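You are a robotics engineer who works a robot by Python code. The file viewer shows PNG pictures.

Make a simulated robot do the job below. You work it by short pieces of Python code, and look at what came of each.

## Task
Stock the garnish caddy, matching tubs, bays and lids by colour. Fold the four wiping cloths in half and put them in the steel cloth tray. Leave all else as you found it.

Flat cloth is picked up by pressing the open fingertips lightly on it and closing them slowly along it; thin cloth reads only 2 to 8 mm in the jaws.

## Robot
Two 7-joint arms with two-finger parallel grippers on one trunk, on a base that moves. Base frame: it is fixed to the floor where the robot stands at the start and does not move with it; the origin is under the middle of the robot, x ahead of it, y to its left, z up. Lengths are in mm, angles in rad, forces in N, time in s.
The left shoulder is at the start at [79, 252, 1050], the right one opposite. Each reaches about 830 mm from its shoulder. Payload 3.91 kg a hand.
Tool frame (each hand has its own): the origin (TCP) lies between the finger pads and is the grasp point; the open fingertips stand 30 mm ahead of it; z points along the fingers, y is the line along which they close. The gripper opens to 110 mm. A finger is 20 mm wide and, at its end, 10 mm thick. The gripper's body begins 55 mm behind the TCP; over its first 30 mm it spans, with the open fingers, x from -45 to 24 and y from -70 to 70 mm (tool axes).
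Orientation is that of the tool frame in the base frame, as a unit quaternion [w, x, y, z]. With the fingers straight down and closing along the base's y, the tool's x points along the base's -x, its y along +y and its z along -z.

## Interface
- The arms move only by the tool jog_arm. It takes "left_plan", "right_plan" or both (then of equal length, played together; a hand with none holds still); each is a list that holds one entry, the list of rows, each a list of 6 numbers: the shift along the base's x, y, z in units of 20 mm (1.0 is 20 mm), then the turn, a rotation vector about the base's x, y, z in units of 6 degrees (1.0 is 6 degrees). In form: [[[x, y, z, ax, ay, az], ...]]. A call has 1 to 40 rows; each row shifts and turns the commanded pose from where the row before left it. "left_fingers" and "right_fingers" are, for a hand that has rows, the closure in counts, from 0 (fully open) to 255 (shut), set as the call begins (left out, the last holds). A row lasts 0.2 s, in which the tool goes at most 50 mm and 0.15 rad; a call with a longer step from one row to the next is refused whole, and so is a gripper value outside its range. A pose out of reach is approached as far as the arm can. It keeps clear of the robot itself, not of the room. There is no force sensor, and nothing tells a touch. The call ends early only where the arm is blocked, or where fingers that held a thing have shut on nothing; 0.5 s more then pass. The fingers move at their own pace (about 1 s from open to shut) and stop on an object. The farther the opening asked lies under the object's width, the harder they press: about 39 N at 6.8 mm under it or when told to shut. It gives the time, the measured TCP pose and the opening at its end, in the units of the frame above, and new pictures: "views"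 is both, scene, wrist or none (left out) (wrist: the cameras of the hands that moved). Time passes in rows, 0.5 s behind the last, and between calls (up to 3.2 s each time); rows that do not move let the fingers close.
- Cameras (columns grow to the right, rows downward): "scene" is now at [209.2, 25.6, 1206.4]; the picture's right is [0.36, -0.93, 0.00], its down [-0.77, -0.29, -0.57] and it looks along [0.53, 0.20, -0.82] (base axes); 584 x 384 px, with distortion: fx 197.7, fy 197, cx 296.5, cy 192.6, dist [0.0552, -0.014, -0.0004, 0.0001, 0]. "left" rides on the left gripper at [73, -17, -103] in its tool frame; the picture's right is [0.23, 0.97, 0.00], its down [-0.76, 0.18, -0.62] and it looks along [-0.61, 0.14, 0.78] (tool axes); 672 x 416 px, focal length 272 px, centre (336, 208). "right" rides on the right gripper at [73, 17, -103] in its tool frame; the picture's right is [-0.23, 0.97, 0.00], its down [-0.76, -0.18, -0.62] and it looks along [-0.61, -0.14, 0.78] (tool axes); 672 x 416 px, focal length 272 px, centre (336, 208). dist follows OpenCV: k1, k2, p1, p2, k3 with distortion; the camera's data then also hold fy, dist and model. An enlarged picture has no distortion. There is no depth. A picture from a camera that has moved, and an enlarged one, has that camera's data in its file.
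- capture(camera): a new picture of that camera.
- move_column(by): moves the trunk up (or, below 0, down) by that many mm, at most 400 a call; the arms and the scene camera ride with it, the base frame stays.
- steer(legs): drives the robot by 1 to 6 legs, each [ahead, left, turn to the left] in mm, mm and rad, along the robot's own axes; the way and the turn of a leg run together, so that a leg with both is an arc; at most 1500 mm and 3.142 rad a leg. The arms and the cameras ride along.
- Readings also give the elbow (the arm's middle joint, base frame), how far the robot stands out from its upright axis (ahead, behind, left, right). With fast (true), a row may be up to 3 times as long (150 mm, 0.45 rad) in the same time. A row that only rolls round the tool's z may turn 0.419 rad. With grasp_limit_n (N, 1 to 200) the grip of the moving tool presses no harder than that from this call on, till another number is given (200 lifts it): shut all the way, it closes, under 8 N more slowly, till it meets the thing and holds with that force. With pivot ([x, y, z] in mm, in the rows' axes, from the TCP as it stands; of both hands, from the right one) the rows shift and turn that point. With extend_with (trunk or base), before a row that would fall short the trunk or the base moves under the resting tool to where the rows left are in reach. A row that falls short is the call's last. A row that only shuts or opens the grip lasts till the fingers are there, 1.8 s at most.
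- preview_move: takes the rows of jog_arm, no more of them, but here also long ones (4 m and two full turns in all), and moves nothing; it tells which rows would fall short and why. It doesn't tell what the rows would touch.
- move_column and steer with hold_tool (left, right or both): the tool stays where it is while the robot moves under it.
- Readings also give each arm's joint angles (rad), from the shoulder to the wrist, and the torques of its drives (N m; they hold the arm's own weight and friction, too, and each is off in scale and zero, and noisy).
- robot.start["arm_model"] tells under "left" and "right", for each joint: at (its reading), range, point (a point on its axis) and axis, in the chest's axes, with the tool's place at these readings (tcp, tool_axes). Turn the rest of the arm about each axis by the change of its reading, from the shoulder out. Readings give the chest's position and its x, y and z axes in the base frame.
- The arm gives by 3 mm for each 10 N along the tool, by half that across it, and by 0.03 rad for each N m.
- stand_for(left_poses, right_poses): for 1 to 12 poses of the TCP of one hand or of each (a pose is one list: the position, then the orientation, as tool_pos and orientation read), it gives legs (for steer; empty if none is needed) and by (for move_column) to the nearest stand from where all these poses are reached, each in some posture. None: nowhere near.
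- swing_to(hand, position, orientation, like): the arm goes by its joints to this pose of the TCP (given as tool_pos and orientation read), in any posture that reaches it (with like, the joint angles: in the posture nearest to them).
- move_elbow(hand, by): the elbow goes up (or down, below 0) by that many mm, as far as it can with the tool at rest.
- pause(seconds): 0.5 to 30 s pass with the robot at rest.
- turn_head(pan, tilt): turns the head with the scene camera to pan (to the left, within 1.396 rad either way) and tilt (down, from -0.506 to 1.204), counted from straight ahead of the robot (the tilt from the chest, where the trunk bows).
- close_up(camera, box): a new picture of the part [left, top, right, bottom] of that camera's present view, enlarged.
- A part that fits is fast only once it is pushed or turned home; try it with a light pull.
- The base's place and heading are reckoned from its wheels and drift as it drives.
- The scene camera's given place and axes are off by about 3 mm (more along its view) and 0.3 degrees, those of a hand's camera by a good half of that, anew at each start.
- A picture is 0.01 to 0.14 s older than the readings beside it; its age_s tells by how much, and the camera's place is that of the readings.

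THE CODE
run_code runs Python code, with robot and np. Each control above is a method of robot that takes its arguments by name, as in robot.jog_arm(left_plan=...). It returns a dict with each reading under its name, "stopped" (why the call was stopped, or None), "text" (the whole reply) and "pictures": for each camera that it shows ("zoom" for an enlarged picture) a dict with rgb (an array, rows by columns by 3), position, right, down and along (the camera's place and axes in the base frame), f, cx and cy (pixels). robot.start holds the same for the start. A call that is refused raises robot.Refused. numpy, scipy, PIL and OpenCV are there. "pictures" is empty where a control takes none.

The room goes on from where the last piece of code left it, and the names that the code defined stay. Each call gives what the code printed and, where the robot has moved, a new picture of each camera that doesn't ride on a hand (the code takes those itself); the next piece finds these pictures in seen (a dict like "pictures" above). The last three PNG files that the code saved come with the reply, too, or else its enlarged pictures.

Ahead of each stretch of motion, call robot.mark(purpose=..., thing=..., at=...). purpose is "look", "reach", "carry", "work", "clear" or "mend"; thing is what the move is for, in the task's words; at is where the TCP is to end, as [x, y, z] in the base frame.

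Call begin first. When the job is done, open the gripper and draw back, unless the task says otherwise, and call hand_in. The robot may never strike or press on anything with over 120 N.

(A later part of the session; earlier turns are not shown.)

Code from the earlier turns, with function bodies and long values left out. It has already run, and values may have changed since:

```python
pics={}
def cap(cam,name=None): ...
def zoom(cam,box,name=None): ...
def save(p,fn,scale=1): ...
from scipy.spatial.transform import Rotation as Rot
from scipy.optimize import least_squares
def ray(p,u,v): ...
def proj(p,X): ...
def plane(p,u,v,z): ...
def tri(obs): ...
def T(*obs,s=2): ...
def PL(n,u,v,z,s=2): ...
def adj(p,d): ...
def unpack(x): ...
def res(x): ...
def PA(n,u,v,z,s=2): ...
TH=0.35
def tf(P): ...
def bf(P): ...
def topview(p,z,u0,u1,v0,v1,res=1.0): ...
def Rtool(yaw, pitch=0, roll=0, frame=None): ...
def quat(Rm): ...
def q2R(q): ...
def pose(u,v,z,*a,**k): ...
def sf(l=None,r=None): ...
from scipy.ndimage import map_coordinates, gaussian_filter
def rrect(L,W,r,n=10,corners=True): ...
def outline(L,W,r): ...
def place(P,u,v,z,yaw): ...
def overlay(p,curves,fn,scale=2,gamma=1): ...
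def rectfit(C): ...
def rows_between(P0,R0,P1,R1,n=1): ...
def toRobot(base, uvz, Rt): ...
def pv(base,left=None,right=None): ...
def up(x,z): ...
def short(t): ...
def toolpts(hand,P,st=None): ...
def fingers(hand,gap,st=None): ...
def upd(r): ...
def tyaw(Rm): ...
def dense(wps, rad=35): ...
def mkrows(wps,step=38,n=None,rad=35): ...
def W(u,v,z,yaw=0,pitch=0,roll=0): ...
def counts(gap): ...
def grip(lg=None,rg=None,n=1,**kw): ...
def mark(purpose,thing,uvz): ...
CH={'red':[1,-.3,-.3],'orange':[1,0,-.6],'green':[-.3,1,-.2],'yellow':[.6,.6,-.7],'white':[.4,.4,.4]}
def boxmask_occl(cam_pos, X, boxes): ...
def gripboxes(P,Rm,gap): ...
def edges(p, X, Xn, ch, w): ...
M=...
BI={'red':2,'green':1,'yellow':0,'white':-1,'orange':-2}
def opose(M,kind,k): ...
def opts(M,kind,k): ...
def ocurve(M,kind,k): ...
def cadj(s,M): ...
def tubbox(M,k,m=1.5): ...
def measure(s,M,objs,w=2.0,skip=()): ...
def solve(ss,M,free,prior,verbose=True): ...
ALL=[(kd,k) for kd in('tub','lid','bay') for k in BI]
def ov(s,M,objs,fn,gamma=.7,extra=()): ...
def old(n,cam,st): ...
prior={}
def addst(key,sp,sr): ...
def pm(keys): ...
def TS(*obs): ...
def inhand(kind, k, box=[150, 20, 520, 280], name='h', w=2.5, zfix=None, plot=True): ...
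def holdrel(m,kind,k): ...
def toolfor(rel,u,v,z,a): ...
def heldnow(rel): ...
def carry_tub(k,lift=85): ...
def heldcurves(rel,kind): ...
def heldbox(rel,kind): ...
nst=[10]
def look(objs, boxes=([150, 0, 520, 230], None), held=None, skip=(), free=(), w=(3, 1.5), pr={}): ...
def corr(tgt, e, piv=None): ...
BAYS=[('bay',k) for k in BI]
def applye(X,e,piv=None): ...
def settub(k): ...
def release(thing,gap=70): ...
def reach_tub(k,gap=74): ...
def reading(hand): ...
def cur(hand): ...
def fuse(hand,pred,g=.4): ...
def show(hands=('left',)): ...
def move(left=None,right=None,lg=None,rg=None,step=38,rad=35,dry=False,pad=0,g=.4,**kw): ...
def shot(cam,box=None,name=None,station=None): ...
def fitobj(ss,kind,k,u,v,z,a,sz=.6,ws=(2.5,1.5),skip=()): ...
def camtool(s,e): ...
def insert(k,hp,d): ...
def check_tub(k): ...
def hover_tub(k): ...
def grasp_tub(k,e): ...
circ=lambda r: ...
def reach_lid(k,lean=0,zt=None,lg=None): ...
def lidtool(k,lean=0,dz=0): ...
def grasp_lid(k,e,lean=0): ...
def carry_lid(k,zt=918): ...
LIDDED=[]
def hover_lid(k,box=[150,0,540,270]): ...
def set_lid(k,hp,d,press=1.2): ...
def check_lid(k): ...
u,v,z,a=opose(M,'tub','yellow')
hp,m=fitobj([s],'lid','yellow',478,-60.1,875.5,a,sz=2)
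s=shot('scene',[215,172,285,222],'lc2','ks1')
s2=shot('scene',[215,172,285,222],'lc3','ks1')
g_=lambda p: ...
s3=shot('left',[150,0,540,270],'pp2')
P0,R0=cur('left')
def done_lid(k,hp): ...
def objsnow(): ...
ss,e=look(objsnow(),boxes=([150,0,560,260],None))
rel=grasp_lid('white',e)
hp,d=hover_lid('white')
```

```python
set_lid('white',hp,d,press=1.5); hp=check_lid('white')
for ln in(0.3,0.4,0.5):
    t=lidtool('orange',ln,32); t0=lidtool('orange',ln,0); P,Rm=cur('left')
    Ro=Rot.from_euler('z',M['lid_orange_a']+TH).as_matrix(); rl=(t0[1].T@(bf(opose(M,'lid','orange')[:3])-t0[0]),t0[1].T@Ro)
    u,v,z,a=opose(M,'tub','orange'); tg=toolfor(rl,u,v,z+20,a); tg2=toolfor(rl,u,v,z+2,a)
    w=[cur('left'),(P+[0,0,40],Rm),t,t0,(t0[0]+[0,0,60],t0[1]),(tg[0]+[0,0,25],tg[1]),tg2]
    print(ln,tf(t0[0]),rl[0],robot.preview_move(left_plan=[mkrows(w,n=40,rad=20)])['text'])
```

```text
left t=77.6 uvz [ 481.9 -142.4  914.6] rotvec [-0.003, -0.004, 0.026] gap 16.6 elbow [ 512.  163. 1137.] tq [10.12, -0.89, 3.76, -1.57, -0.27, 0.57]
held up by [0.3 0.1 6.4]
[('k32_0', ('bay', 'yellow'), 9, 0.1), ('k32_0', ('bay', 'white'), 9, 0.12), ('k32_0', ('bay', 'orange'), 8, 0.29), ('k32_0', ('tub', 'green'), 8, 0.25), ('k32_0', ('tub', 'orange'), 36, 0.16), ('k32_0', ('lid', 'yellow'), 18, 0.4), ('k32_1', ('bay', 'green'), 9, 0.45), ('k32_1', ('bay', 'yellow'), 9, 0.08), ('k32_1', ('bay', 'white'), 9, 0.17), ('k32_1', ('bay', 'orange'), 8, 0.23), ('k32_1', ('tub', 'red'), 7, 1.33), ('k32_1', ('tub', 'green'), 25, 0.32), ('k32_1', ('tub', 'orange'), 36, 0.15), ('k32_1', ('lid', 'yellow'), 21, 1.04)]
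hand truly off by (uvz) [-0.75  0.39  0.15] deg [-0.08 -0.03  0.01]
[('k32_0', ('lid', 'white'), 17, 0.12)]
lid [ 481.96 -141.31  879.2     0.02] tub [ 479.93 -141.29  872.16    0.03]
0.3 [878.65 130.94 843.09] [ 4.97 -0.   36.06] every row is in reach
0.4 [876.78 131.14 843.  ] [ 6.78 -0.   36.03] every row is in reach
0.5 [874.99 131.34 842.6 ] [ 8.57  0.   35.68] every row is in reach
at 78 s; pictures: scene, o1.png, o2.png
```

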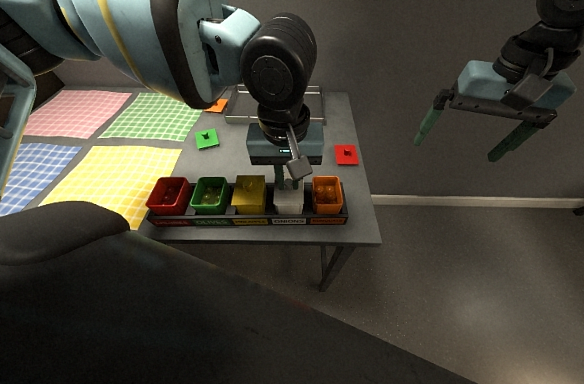

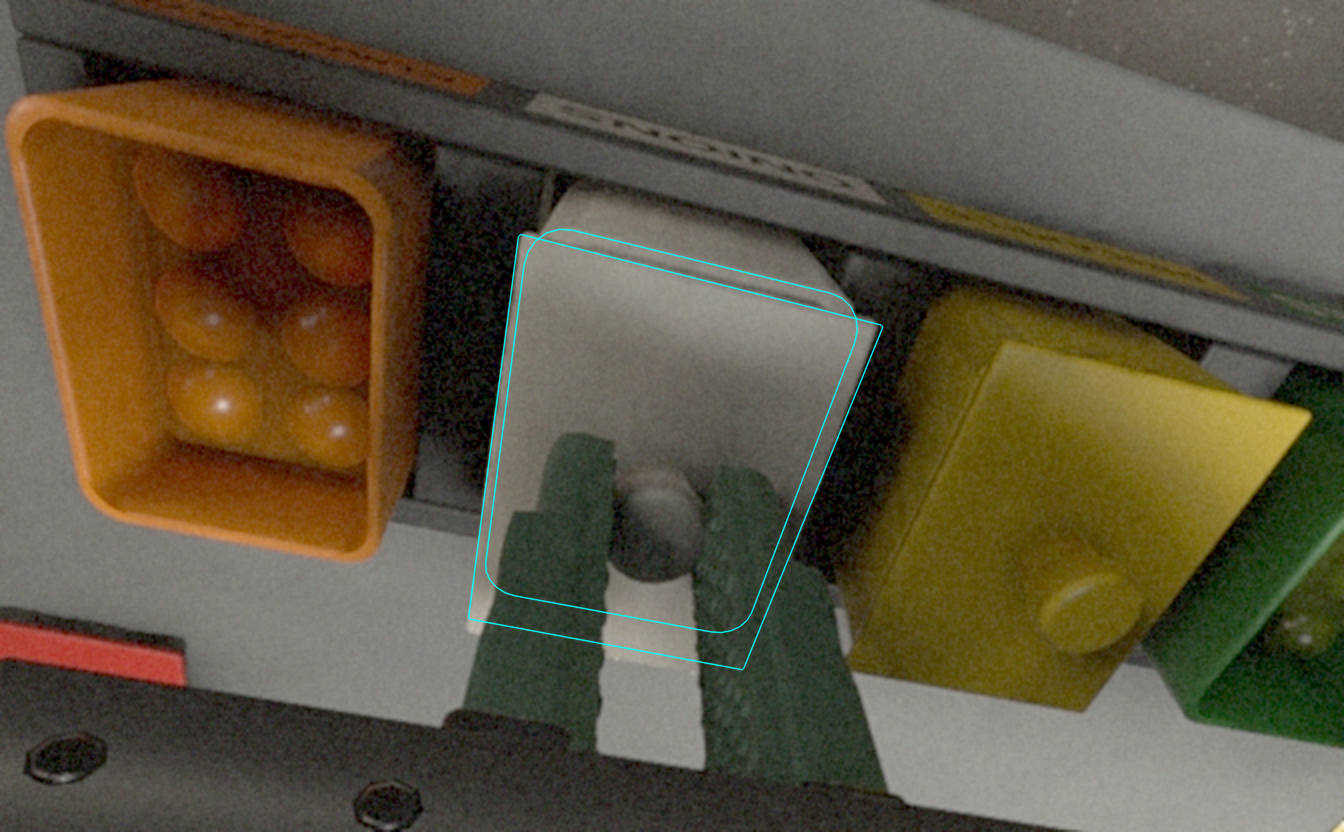

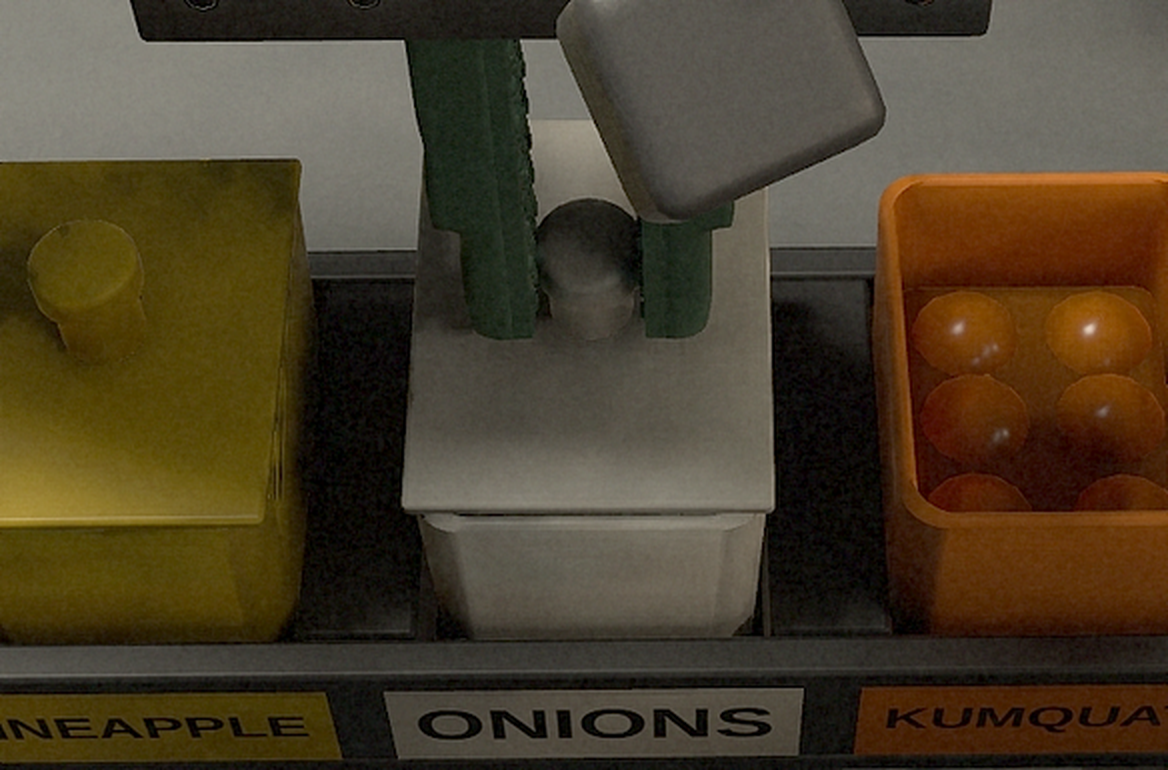

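```python
P0,R0=cur('left'); mark('mend','white lid',tf(P0))
move(left=[(P0+[0,0,11],R0),(P0+bf([-1.3,0,12]),R0)],step=6,rad=2,g=.3)
# lid outline with tilt
_opts=opts
def opts(M,kind,k):
    X,Tn,Nn=_opts(M,kind,k); b='%s_%s_'%(kind,k)
    if b+'p' in M:
        u,v,z,a=opose(M,kind,k); c=bf([u,v,z]); Rt=Rot.from_rotvec(bf([0,M[b+'p'],0])).as_matrix(); X=c+(X-c)@Rt.T
    return X,Tn,Nn
def hover_lid(k,box=[150,0,540,270]):
    objs=BAYS+[('tub',j) for j in BI if j not in LIDDED]+[('lid',j) for j in LIDDED]
    ss,e=look(objs,boxes=(box,None),held='lid',w=(3,1.5,1.2))
    P,Rm=camtool(ss[0],e); c=tf(P+Rm@rel[0]); hp,m=fitobj(ss[:1],'lid',k,*c,heldnow(rel)[1][2],sz=.5)
    b=np.array(opose(M,'tub',k)); d=b-hp; print('held',hp.round(3),'in tool',(Rm.T@(bf(hp[:3])-P)).round(2),'to go',d.round(3))
    m2=dict(m); b_='lid_%s_'%k; m2[b_+'p']=0.; s2=dict(ss[0],boxes=[])
    for w in(2.5,1.2):
        measure(s2,m2,[('lid',k)],w); solve([s2],m2,[b_+c_ for c_ in'uvzap'],{b_+'z':(c[2],1.)})
    print('with tilt',np.round([m2[b_+c_] for c_ in'uvzap'],3))
    ov(ss[0],m,[('lid',k),('tub',k)]+[o for o in objs if o[0]!='bay'],'o1.png',gamma=.55); return hp,d
hp,d=hover_lid('white')
s=shot('scene',[245,165,355,228],'lc','ks1'); m=dict(M); m['lid_white_u'],m['lid_white_v'],m['lid_white_z'],m['lid_white_a']=hp
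ov(s,m,[('lid','white'),('tub','white'),('tub','orange'),('lid','yellow')],'o2.png',gamma=.6)
```

```text
left t=78.7 uvz [ 480.8 -142.7  920.5] rotvec [0.0, 0.0, 0.026] gap 16.6 elbow [ 512.  163. 1140.] tq [16.36, 0.32, 7.89, -3.02, 0.04, 0.13]
[('k33_0', ('bay', 'yellow'), 9, 0.06), ('k33_0', ('bay', 'white'), 9, 0.09), ('k33_0', ('bay', 'orange'), 8, 0.44), ('k33_0', ('tub', 'green'), 9, 0.16), ('k33_0', ('tub', 'orange'), 36, 0.15), ('k33_0', ('lid', 'yellow'), 22, 0.82), ('k33_1', ('bay', 'green'), 9, 0.33), ('k33_1', ('bay', 'yellow'), 9, 0.16), ('k33_1', ('bay', 'white'), 9, 0.22), ('k33_1', ('bay', 'orange'), 9, 0.4), ('k33_1', ('tub', 'red'), 8, 0.75), ('k33_1', ('tub', 'green'), 27, 0.35), ('k33_1', ('tub', 'orange'), 36, 0.06), ('k33_1', ('lid', 'yellow'), 21, 0.48)]
hand truly off by (uvz) [-0.9  -0.18 -0.58] deg [ 0.15 -0.07  0.06]
[('k33_0', ('lid', 'white'), 17, 0.13)]
held [ 480.58 -141.68  884.77    0.02] in tool [-0.47  0.46 35.03] to go [ -0.65   0.39 -12.61   0.01]
with tilt [ 481.27 -141.57  884.87    0.02   -0.09]
at 79 s; pictures: scene, o1.png, o2.png
```

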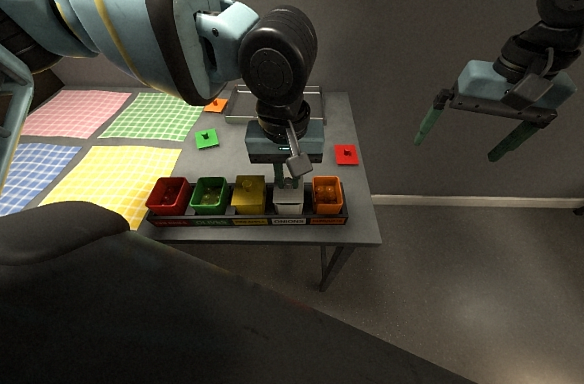

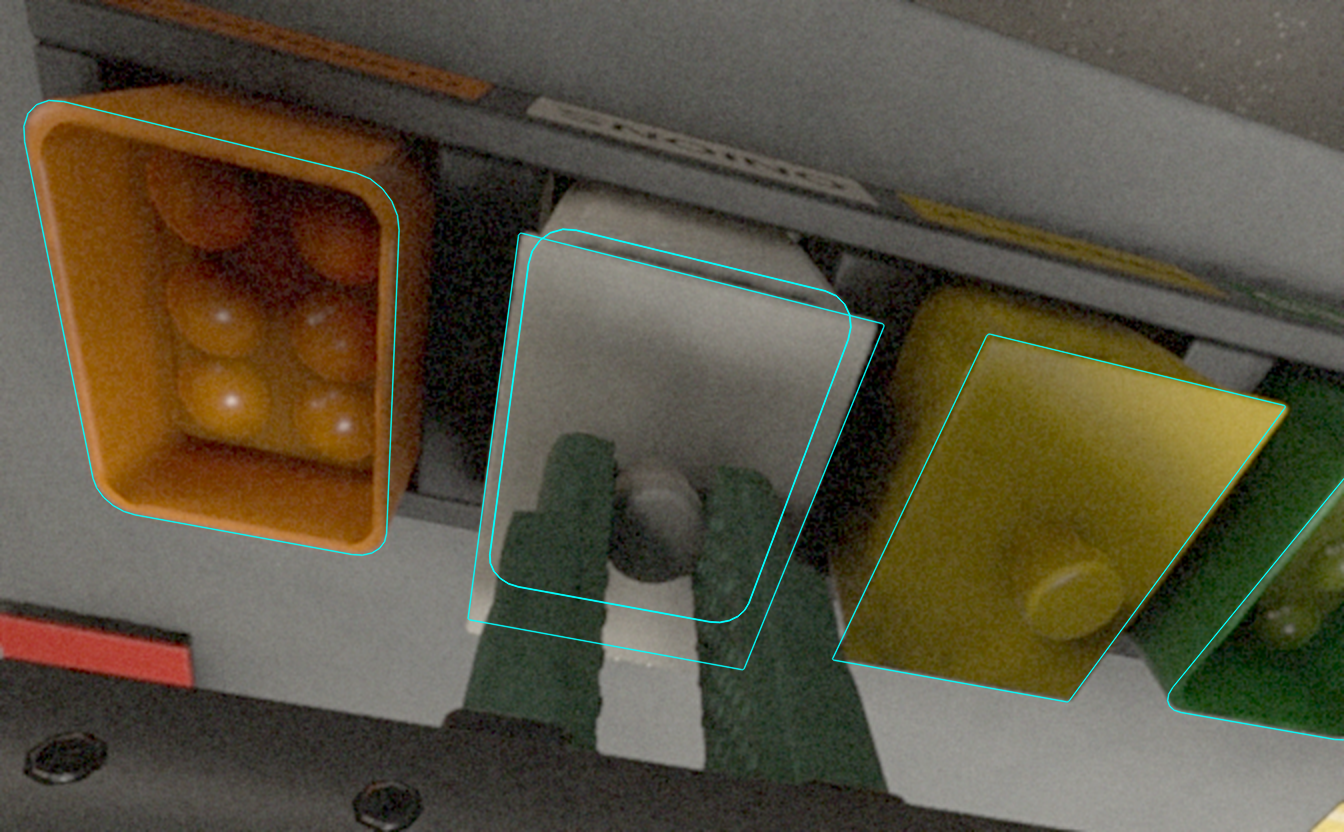

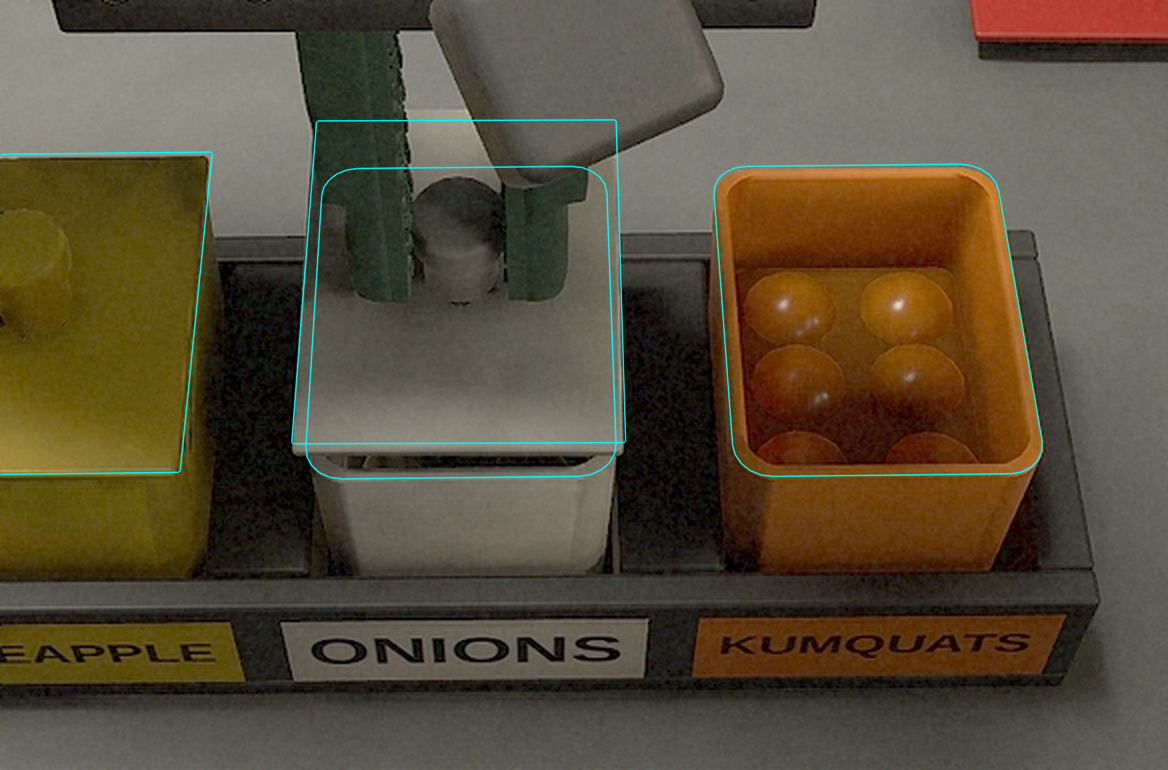

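```python
P,Rm=cur('left'); c=P+Rm@np.array([-1.1,0.5,35.]); Rr=Rot.from_rotvec(bf([0,.085,0])+[0,0,.008]).as_matrix()
P1=c+Rr@(P-c)+bf([-1.6,0.2,0]); R1=Rr@Rm
mark('carry','white lid',tf(P1)-[0,0,10])
t=(P1+[0,0,875.2-884.9-1.0],R1)
move(left=[(P1,R1),t],step=7,rad=1,g=0); print('held up by',(reading('left')[0]-t[0]).round(1))
hp=check_lid('white')
```

```text
left t=80.4 uvz [ 482.3 -142.   910.4] rotvec [0.001, 0.085, 0.033] gap 16.6 elbow [ 514.  166. 1127.] tq [15.28, 0.44, 7.15, -2.16, 0.18, 0.18]
held up by [0.4 0.4 0.9]
[('k34_0', ('bay', 'yellow'), 9, 0.07), ('k34_0', ('bay', 'white'), 9, 0.07), ('k34_0', ('bay', 'orange'), 9, 0.24), ('k34_0', ('tub', 'green'), 8, 0.07), ('k34_0', ('tub', 'orange'), 35, 0.2), ('k34_0', ('lid', 'yellow'), 22, 0.87), ('k34_1', ('bay', 'green'), 9, 0.27), ('k34_1', ('bay', 'yellow'), 9, 0.15), ('k34_1', ('bay', 'white'), 9, 0.16), ('k34_1', ('bay', 'orange'), 9, 0.13), ('k34_1', ('tub', 'red'), 8, 1.26), ('k34_1', ('tub', 'green'), 26, 0.33), ('k34_1', ('tub', 'orange'), 36, 0.15), ('k34_1', ('lid', 'yellow'), 22, 0.71)]
hand truly off by (uvz) [-0.27  0.04  0.95] deg [0.05 0.08 0.04]
[('k34_0', ('lid', 'white'), 19, 0.05)]
lid [ 479.77 -140.8   876.58    0.03] tub [ 479.93 -141.29  872.16    0.03]
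at 80 s; pictures: scene, o1.png, o2.png
```

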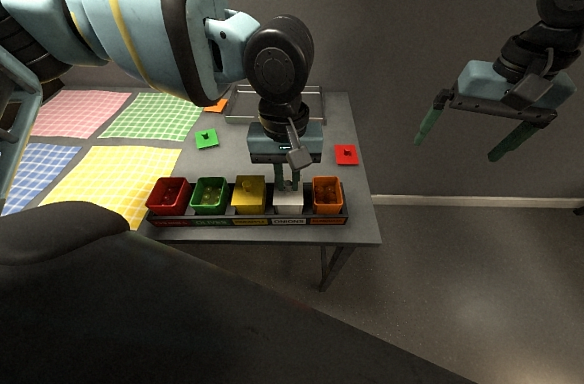

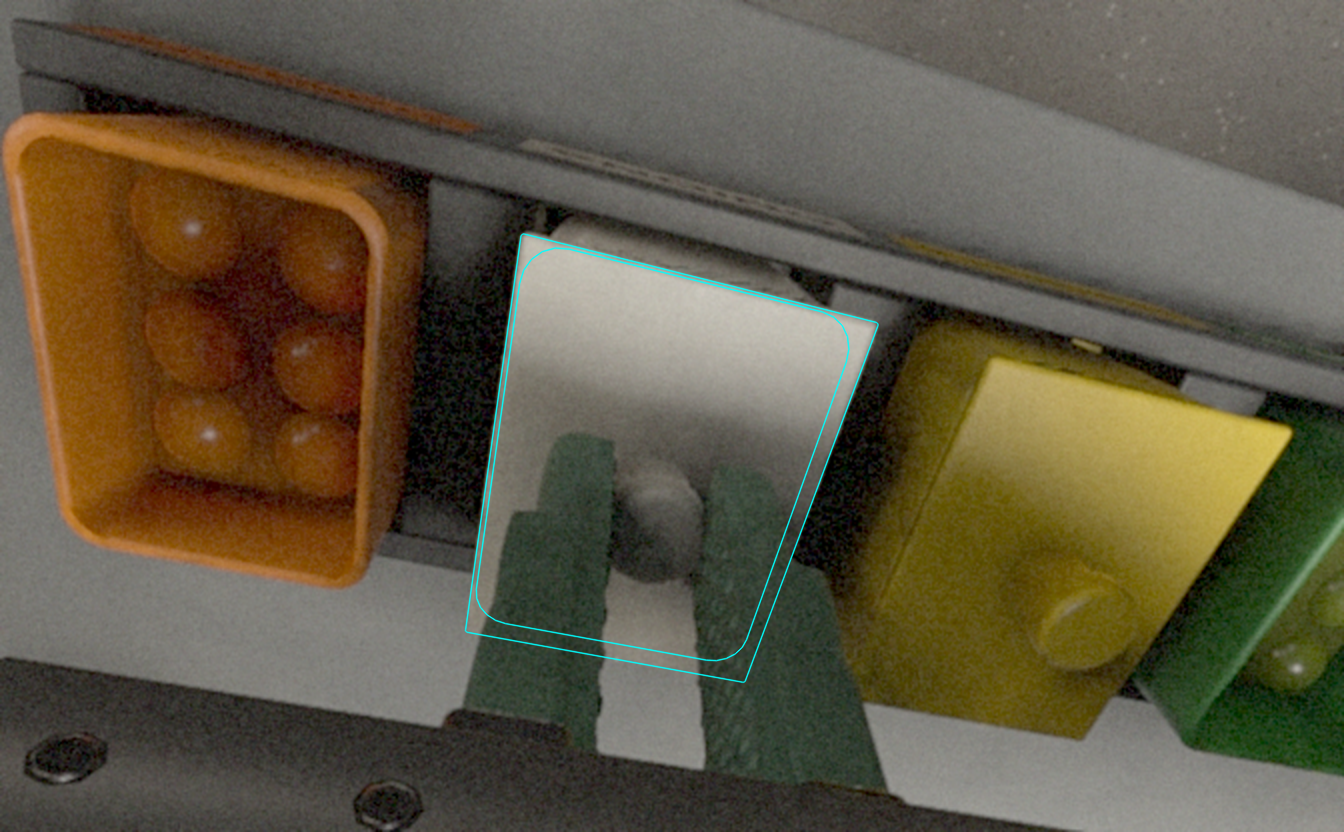

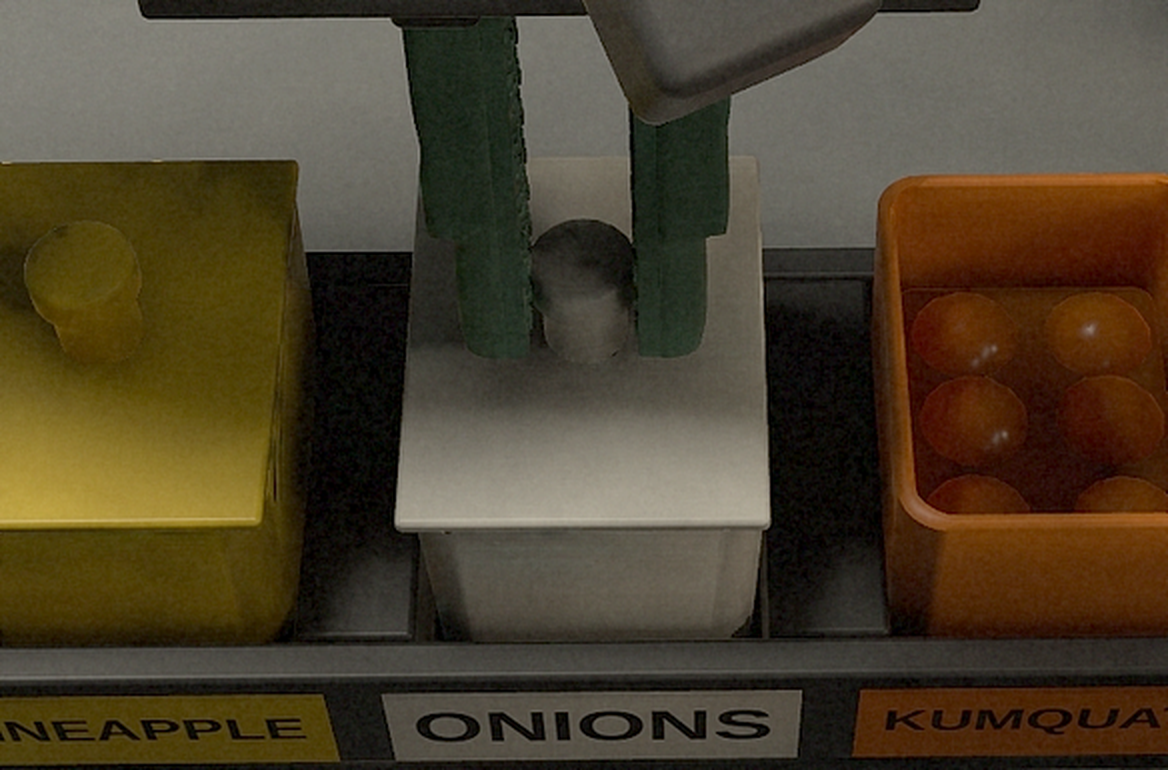

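```python
hp[2]=875.8; done_lid('white',hp)
r=reach_lid('orange',lean=.33,zt=948)
ss,e=look(objsnow(),boxes=([200,0,500,200],None),w=(4,2,1.2))
ov(ss[0],M,ALL,'o1.png')
```

```text
left t=80.9 uvz [ 482.1 -141.6  909.4] rotvec [0.001, 0.085, 0.035] gap 37.4 elbow [ 515.  166. 1127.] tq [16.08, 0.53, 7.77, -2.15, 0.04, 0.28]
left t=84.6 uvz [878.8 131.4 875.5] rotvec [-0.015, -0.326, -0.113] gap 37.4 elbow [ 516.  196. 1063.] tq [21.77, 0.23, 4.87, -1.71, -0.22, 0.57]
[('k35_0', ('lid', 'orange'), 33, 0.09), ('k35_1', ('lid', 'orange'), 33, 0.16)]
hand truly off by (uvz) [ 1.3  -3.14 -1.85] deg [-0.05  0.09  0.09]
at 85 s; pictures: scene, o1.png
```

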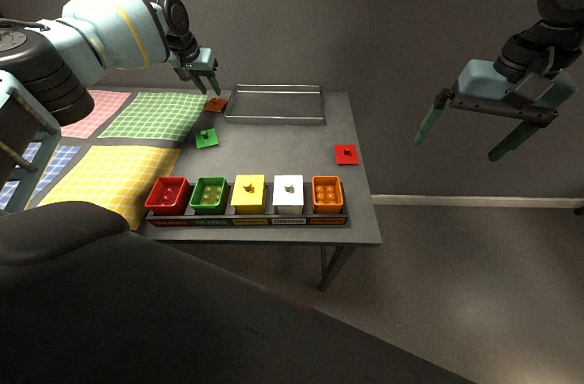

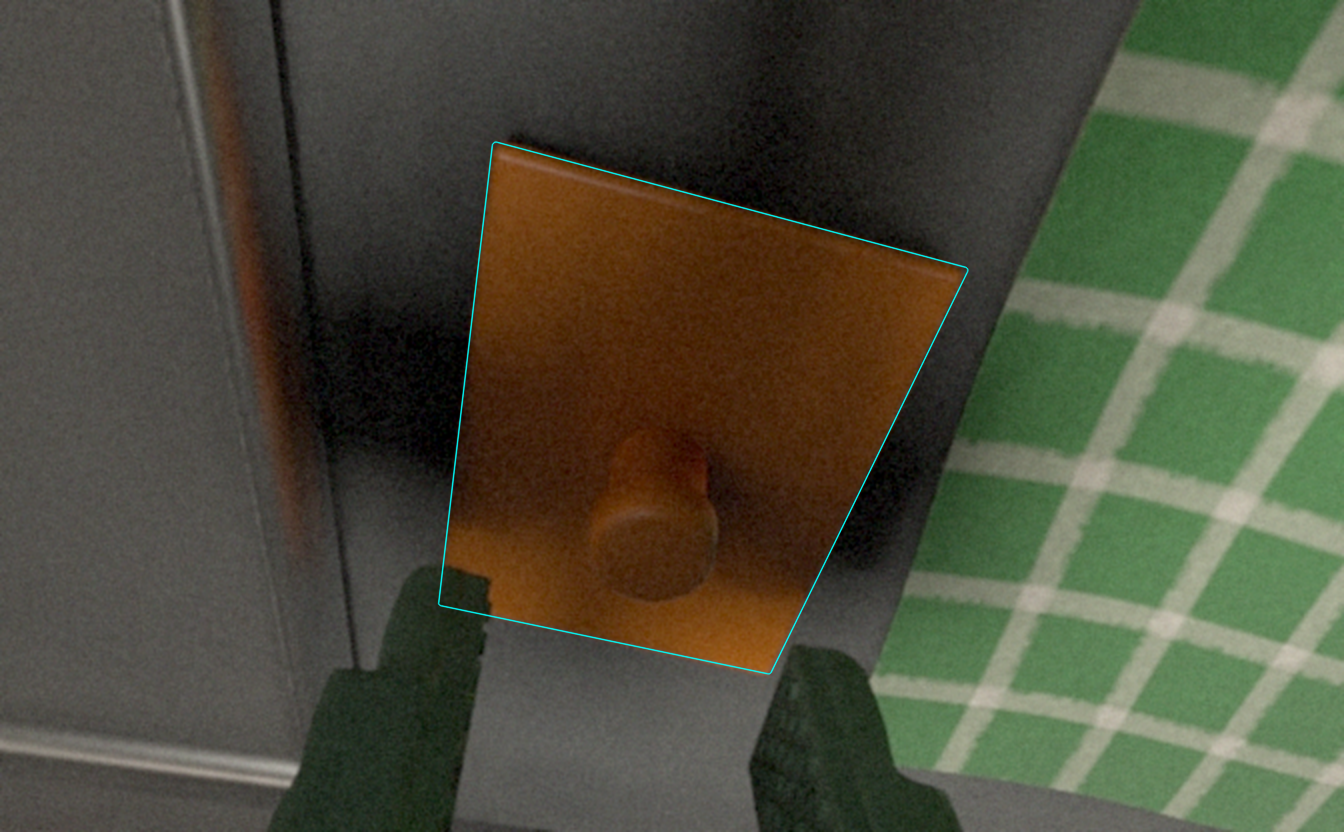

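```python
def measure(s,M,objs,w=2.0,skip=()):
    q=cadj(s,M); s['meas']={}
    if '_g' not in s['p']: s['p']['_g']=gaussian_filter(s['p']['rgb'].astype(np.float32),(.8,.8,0))
    q['_g']=s['p']['_g']
    for kind,k in objs:
        X,Tn,Nn=opts(M,kind,k); dz=np.zeros(len(X))
        if ((X-q['position'])@q['along']).min()<20: continue
        if kind=='lid': dz=np.where(((q['position']-X)*Nn).sum(1)>0,-2.3,0.); X=X+dz[:,None]*[0,0,1]
        boxes=[tubbox(M,j) for j in BI if j!=k or kind=='bay' if j not in skip]+(gripboxes(s['P'],s['R'],s['gap']) if s['cam']!='scene' else [])+s.get('boxes',[])
        if kind=='lid': u,v,z,a=opose(M,kind,k); boxes.append((bf([u,v,z]),np.eye(3),[-11,-11,0],[11,11,22]))
        e=edges(q,X,(Tn,Nn),None if kind=='bay' else CH[k],w)
        if len(e):
            e=e[~boxmask_occl(q['position'],X[e[:,0].astype(int)],boxes)]
            if len(e)>=5: s['meas'][(kind,k)]=np.c_[e,dz[e[:,0].astype(int)]]
def solve(ss,M,free,prior,verbose=True):
    x0=np.array([M[k] for k in free])
    def res(x,detail=False):
        m=dict(M); m.update(zip(free,x)); r=[]; cache={}; det=[]
        for s in ss:
            q=cadj(s,m)
            for o,e in s['meas'].items():
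                if o not in cache: cache[o]=opts(m,*o)[0]
                X=cache[o][e[:,0].astype(int)]+(e[:,6:7]*[0,0,1] if e.shape[1]>6 else 0); d=((proj(q,X)-e[:,1:3])*e[:,3:5]).sum(1)
                mm=np.linalg.norm(X-q['position'],axis=1)/q['f']; sig=np.sqrt(.35**2+(.4*mm)**2)*s.get('sig',1)
                r.append(d*mm/sig); det.append((s['name'],o,len(d),round(float(np.median(np.abs(d*mm))),2)))
        if detail: return det
        r=np.concatenate(r); r=np.sign(r)*np.sqrt(2*np.log1p(r*r/2))*.6
        return np.r_[r,[(m[k]-mu)/sd for k,(mu,sd) in prior.items() if k in free]]
    o=least_squares(res,x0,x_scale=[0.02 if k.endswith(('_a','_p')) else 1 for k in free],max_nfev=25); M.update(zip(free,o.x))
    return res(o.x,True)
ss,e=look([('lid','orange')],boxes=([200,0,500,200],None),w=(4,2,1.2))
rel=grasp_lid('orange',e,lean=.33)
r=carry_lid('orange',zt=918)
hp,d=hover_lid('orange')
```

```text
[('k36_0', ('lid', 'orange'), 33, 0.1), ('k36_1', ('lid', 'orange'), 33, 0.14)]
hand truly off by (uvz) [-0.3  -3.05 -0.97] deg [-0.09 -0.08  0.06]
left t=86.0 uvz [878.8 133.8 844.6] rotvec [-0.021, -0.329, -0.103] gap 34.6 elbow [ 516.  197. 1051.] tq [20.9, 0.79, 5.72, -2.32, -0.03, 0.61]
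left t=87.3 uvz [878.8 133.9 844.7] rotvec [-0.023, -0.329, -0.111] gap 16.6 elbow [ 516.  197. 1051.] tq [21.32, 1.06, 5.29, -1.93, -0.1, 0.49]
[('g', ('lid', 'orange'), 21, 0.09)]
lid [883.81 131.15 807.28  -0.11] in tool [ 6.72  1.06 36.46]
left t=91.6 uvz [ 476.2 -222.4  929.3] rotvec [0.007, -0.332, 0.031] gap 16.6 elbow [ 512.   63. 1160.] tq [15.84, 2.97, 7.53, -2.75, -0.39, 0.09]
[('k37_0', ('bay', 'white'), 12, 0.35), ('k37_0', ('bay', 'orange'), 10, 0.22), ('k37_0', ('lid', 'yellow'), 12, 0.32), ('k37_0', ('lid', 'white'), 31, 0.12), ('k37_1', ('bay', 'yellow'), 9, 0.71), ('k37_1', ('bay', 'white'), 12, 0.4), ('k37_1', ('bay', 'orange'), 10, 0.04), ('k37_1', ('tub', 'green'), 8, 0.34), ('k37_1', ('lid', 'yellow'), 27, 0.94), ('k37_1', ('lid', 'white'), 30, 0.09)]
hand truly off by (uvz) [-2.17 -1.94  2.02] deg [-0.08  0.03  0.08]
[('k37_0', ('lid', 'orange'), 21, 0.15)]
held [ 479.63 -223.03  894.85    0.03] in tool [ 6.6   0.81 36.54] to go [  2.39   2.34 -22.63   0.01]
with tilt [ 479.32 -223.06  894.68    0.03    0.02]
at 92 s; pictures: scene, o2.png, o1.png
```

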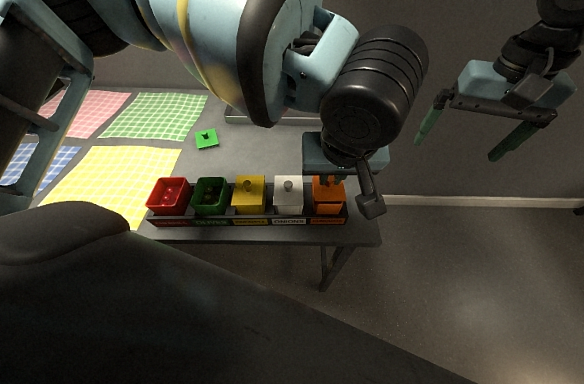

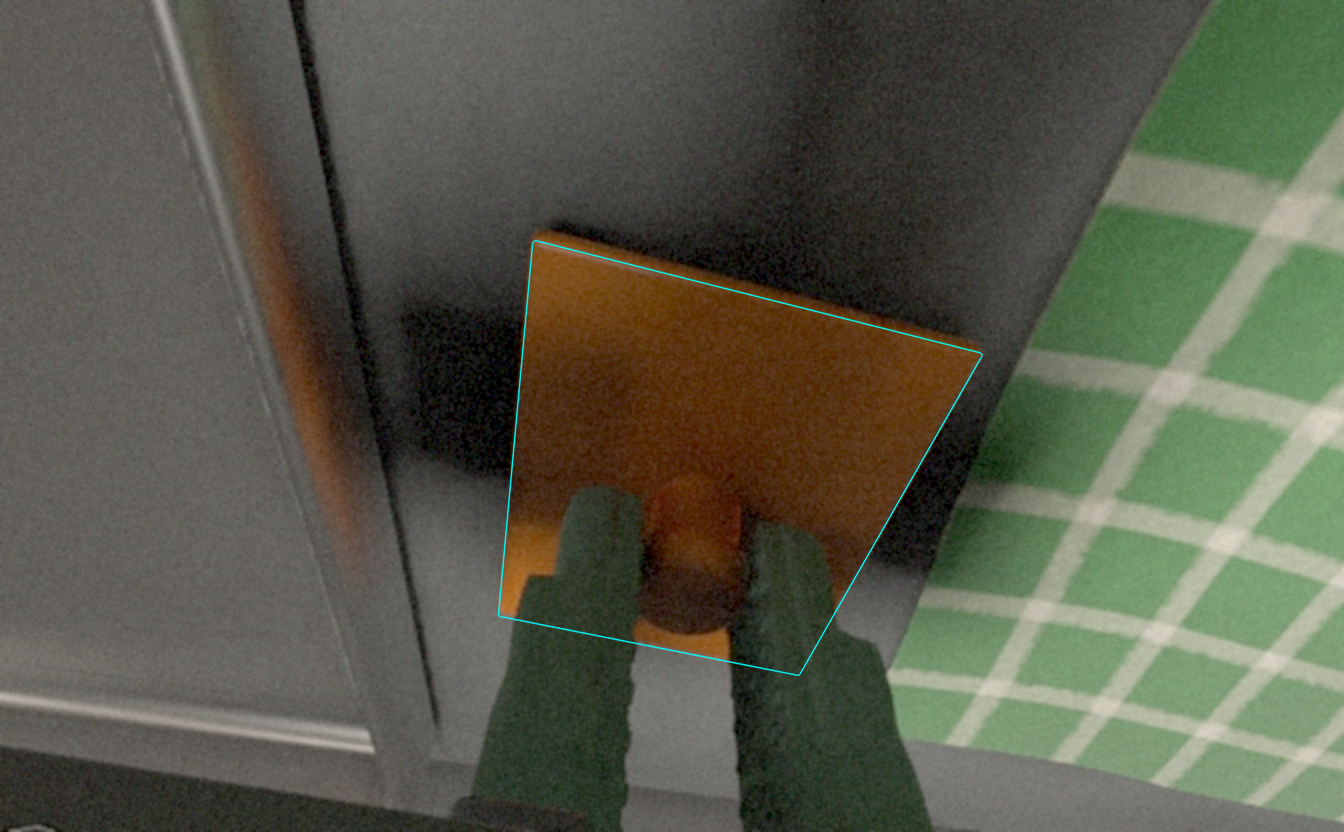

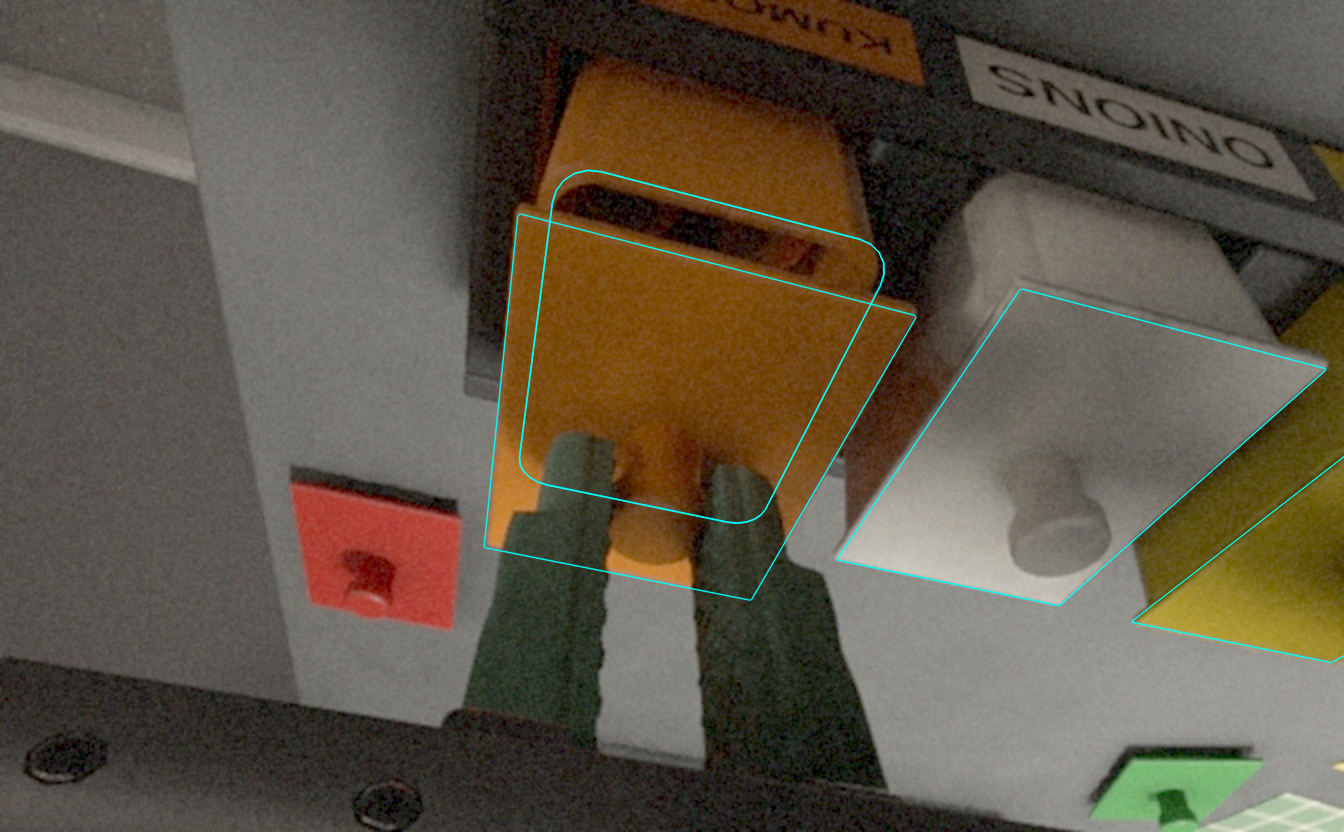

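```python
def scenebox(uvz,hw=55,up=32,dn=40):
    p=cap('scene'); q=proj(cadj({'p':p,'cam':'scene'},M),bf(uvz))[0]
    return [int(max(0,q[0]-hw)),int(max(0,q[1]-up)),int(min(584,q[0]+hw)),int(min(384,q[1]+dn))]
def joint_lid(k,box=[150,0,540,270]):
    nst[0]+=1; key='k%d_'%nst[0]; ks=addst(key,[2.5,2.5,1.5],.2); kS=addst('s'+key,1.,.1)
    sw=[shot('left',box,key+'0',key),shot('left',None,key+'1',key)]; sc=shot('scene',scenebox(opose(M,'tub',k)[:3]),key+'s','s'+key)
    P,Rm=sw[0]['P'],sw[0]['R']; e0=LASTE[0]
    for i in range(6): M[key+str(i)]=e0[i]
    Pt,Rt=camtool(sw[0],e0); c=tf(Pt+Rt@rel[0]); b='lid_%s_'%k
    M[b+'u'],M[b+'v'],M[b+'z'],M[b+'a']=*c,heldnow(rel)[1][2]
    near=[j for j in BI if abs(BI[j]-BI[k])<=2]
    objs=BAYS+[('tub',j) for j in near if j not in LIDDED]+[('lid',j) for j in near if j in LIDDED]
    fr=['lid_%s_%s'%(j,c_) for j in near if j in LIDDED for c_ in'uvza']+['tub_%s_%s'%(j,c_) for j in near if j not in LIDDED for c_ in'uvza']
    pr={f:(M[f],{'u':.4,'v':.4,'z':.4,'a':.006}[f[-1]]*(2.5 if f[0]=='l' else 1)) for f in fr}
    pr[b+'z']=(c[2],1.5); hb=lambda:(bf(opose(M,'lid',k)[:3]),Rot.from_euler('z',M[b+'a']+TH).as_matrix(),[-39,-31,-4],[39,31,.5])
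    gb=gripboxes(Pt,Rt,17)+[(Pt,Rt,[55,-45,-150],[105,10,-85]),(Pt,Rt,[-55,-55,-260],[55,55,-90])]
    for w in(2.5,1.5,1.2):
        for s in sw+[sc]:
            extra=gb if s is sc else []
            s['boxes']=extra; measure(s,M,[('lid',k)],w); ml=s['meas']
            s['boxes']=extra+[hb()]; measure(s,M,objs,w); s['meas'].update(ml)
        det=solve(sw+[sc],M,ks+kS+fr+[b+c_ for c_ in'uvza'],{**prior,**pr})
    e=np.array([M[k_] for k_ in ks]); LASTE[0]=e; print([d_ for d_ in det if d_[1][1]==k or d_[3]>.5]); print('hand off',tf(e[:3]).round(2))
    hp=np.array(opose(M,'lid',k)); tb=np.array(opose(M,'tub',k)); d=tb-hp; Pt,Rt=camtool(sw[0],e)
    print('lid',hp.round(3),'tub',tb.round(3),'to go',d.round(3),'in tool',(Rt.T@(bf(hp[:3])-Pt)).round(2))
    ov(sw[0],M,[('lid',k)]+[o for o in objs if o[0]!='bay'],'o1.png',gamma=.55); ov(sc,M,[('lid',k)]+[o for o in objs if o[0]!='bay'],'o2.png',gamma=.6)
    return hp,d
_rr=rrect
def rrect(L,W,r,n=10,corners=True): return _rr(L,W,r,n,True)
LASTE=[np.array([M['k37_%d'%i] for i in range(6)])]
hp,d=joint_lid('orange')
```

```text
[('k38_0', ('bay', 'white'), 13, 0.77), ('k38_0', ('bay', 'orange'), 12, 0.15), ('k38_0', ('lid', 'orange'), 23, 0.16), ('k38_1', ('bay', 'white'), 14, 0.68), ('k38_1', ('bay', 'orange'), 12, 0.17), ('k38_1', ('lid', 'orange'), 23, 0.19), ('k38_s', ('bay', 'orange'), 8, 0.04), ('k38_s', ('lid', 'orange'), 10, 0.04)]
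hand off [-2.17 -2.39  1.76]
lid [ 479.52 -223.44  894.71    0.02] tub [ 482.02 -220.69  872.22    0.03] to go [  2.5    2.75 -22.49   0.01] in tool [ 6.68  0.8  36.39]
at 92 s; pictures: o1.png, o2.png
```

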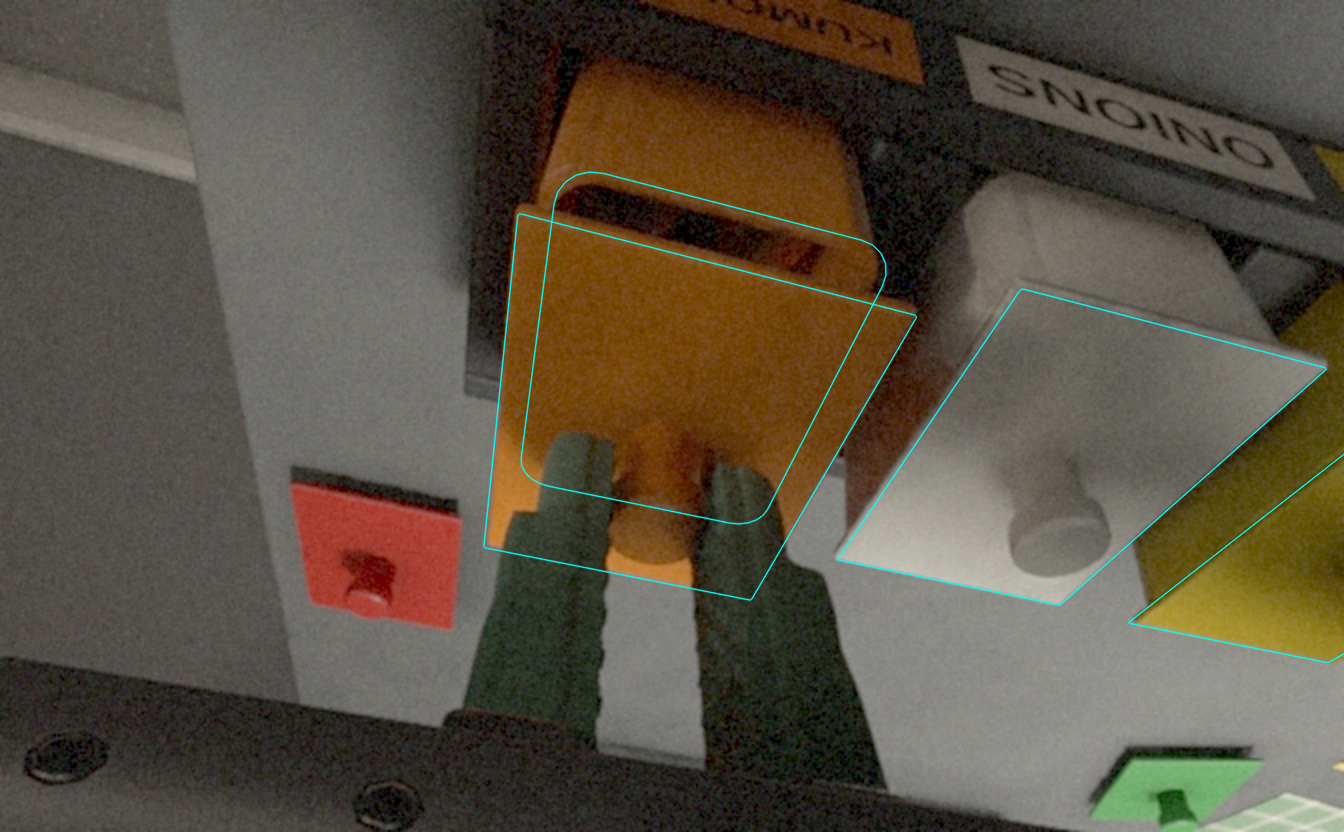

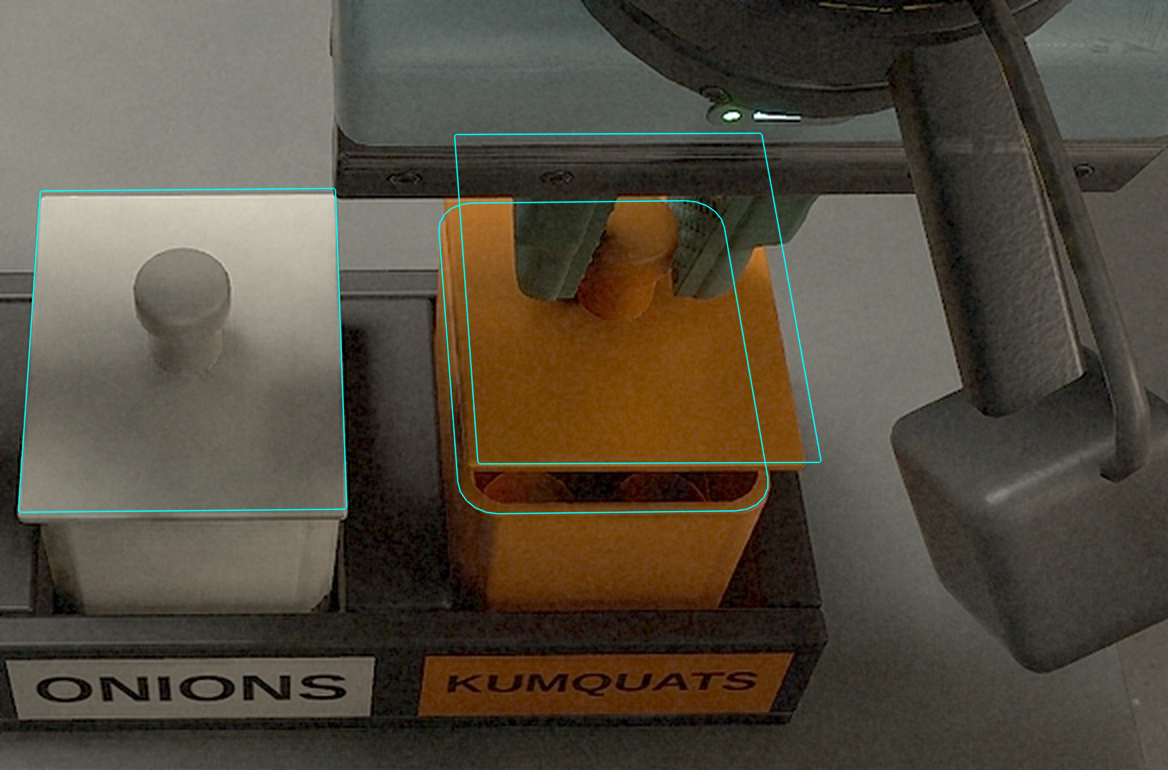

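```python
sc_={'p':pics['k38_s'],'cam':'scene','st':'sk38_'}; q=cadj(sc_,M)
for z in(892,893,894,895): print(z,tf(plane(q,466/2,464/2,z)).round(1),tf(plane(q,803/2,463/2,z)).round(1))
LASTE[0]=np.r_[bf([-1.8,-.6,.2]),0,0,0]
M['lid_white_z']=875.2;M['lid_yellow_z']=875.8
hp,d=joint_lid('orange'); pm([k for k in M if k.startswith(('lid_white','lid_yellow'))])
```

```text
892 [ 442.4 -192.6  892. ] [ 443.7 -251.8  892. ]
893 [ 441.7 -192.5  893. ] [ 443.1 -251.6  893. ]
894 [ 441.1 -192.4  894. ] [ 442.4 -251.3  894. ]
895 [ 440.5 -192.3  895. ] [ 441.8 -251.   895. ]
[('k39_0', ('bay', 'orange'), 6, 0.41), ('k39_0', ('tub', 'orange'), 5, 0.44), ('k39_0', ('lid', 'orange'), 23, 0.15), ('k39_1', ('bay', 'white'), 13, 0.55), ('k39_1', ('bay', 'orange'), 6, 0.2), ('k39_1', ('lid', 'orange'), 23, 0.14), ('k39_s', ('lid', 'orange'), 11, 0.06)]
hand off [-2.05 -1.98  1.65]
lid [ 479.96 -222.96  894.14    0.02] tub [ 481.66 -220.77  872.      0.03] to go [  1.7    2.18 -22.14   0.01] in tool [ 6.51  0.86 36.93]
{'lid_white_u': 479.88, 'lid_white_v': -140.81, 'lid_white_a': 0.03, 'lid_yellow_u': 479.24, 'lid_yellow_v': -60.46, 'lid_yellow_a': 0.034, 'lid_yellow_z': 875.26, 'lid_white_z': 875.64}
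at 92 s; pictures: o1.png, o2.png
```

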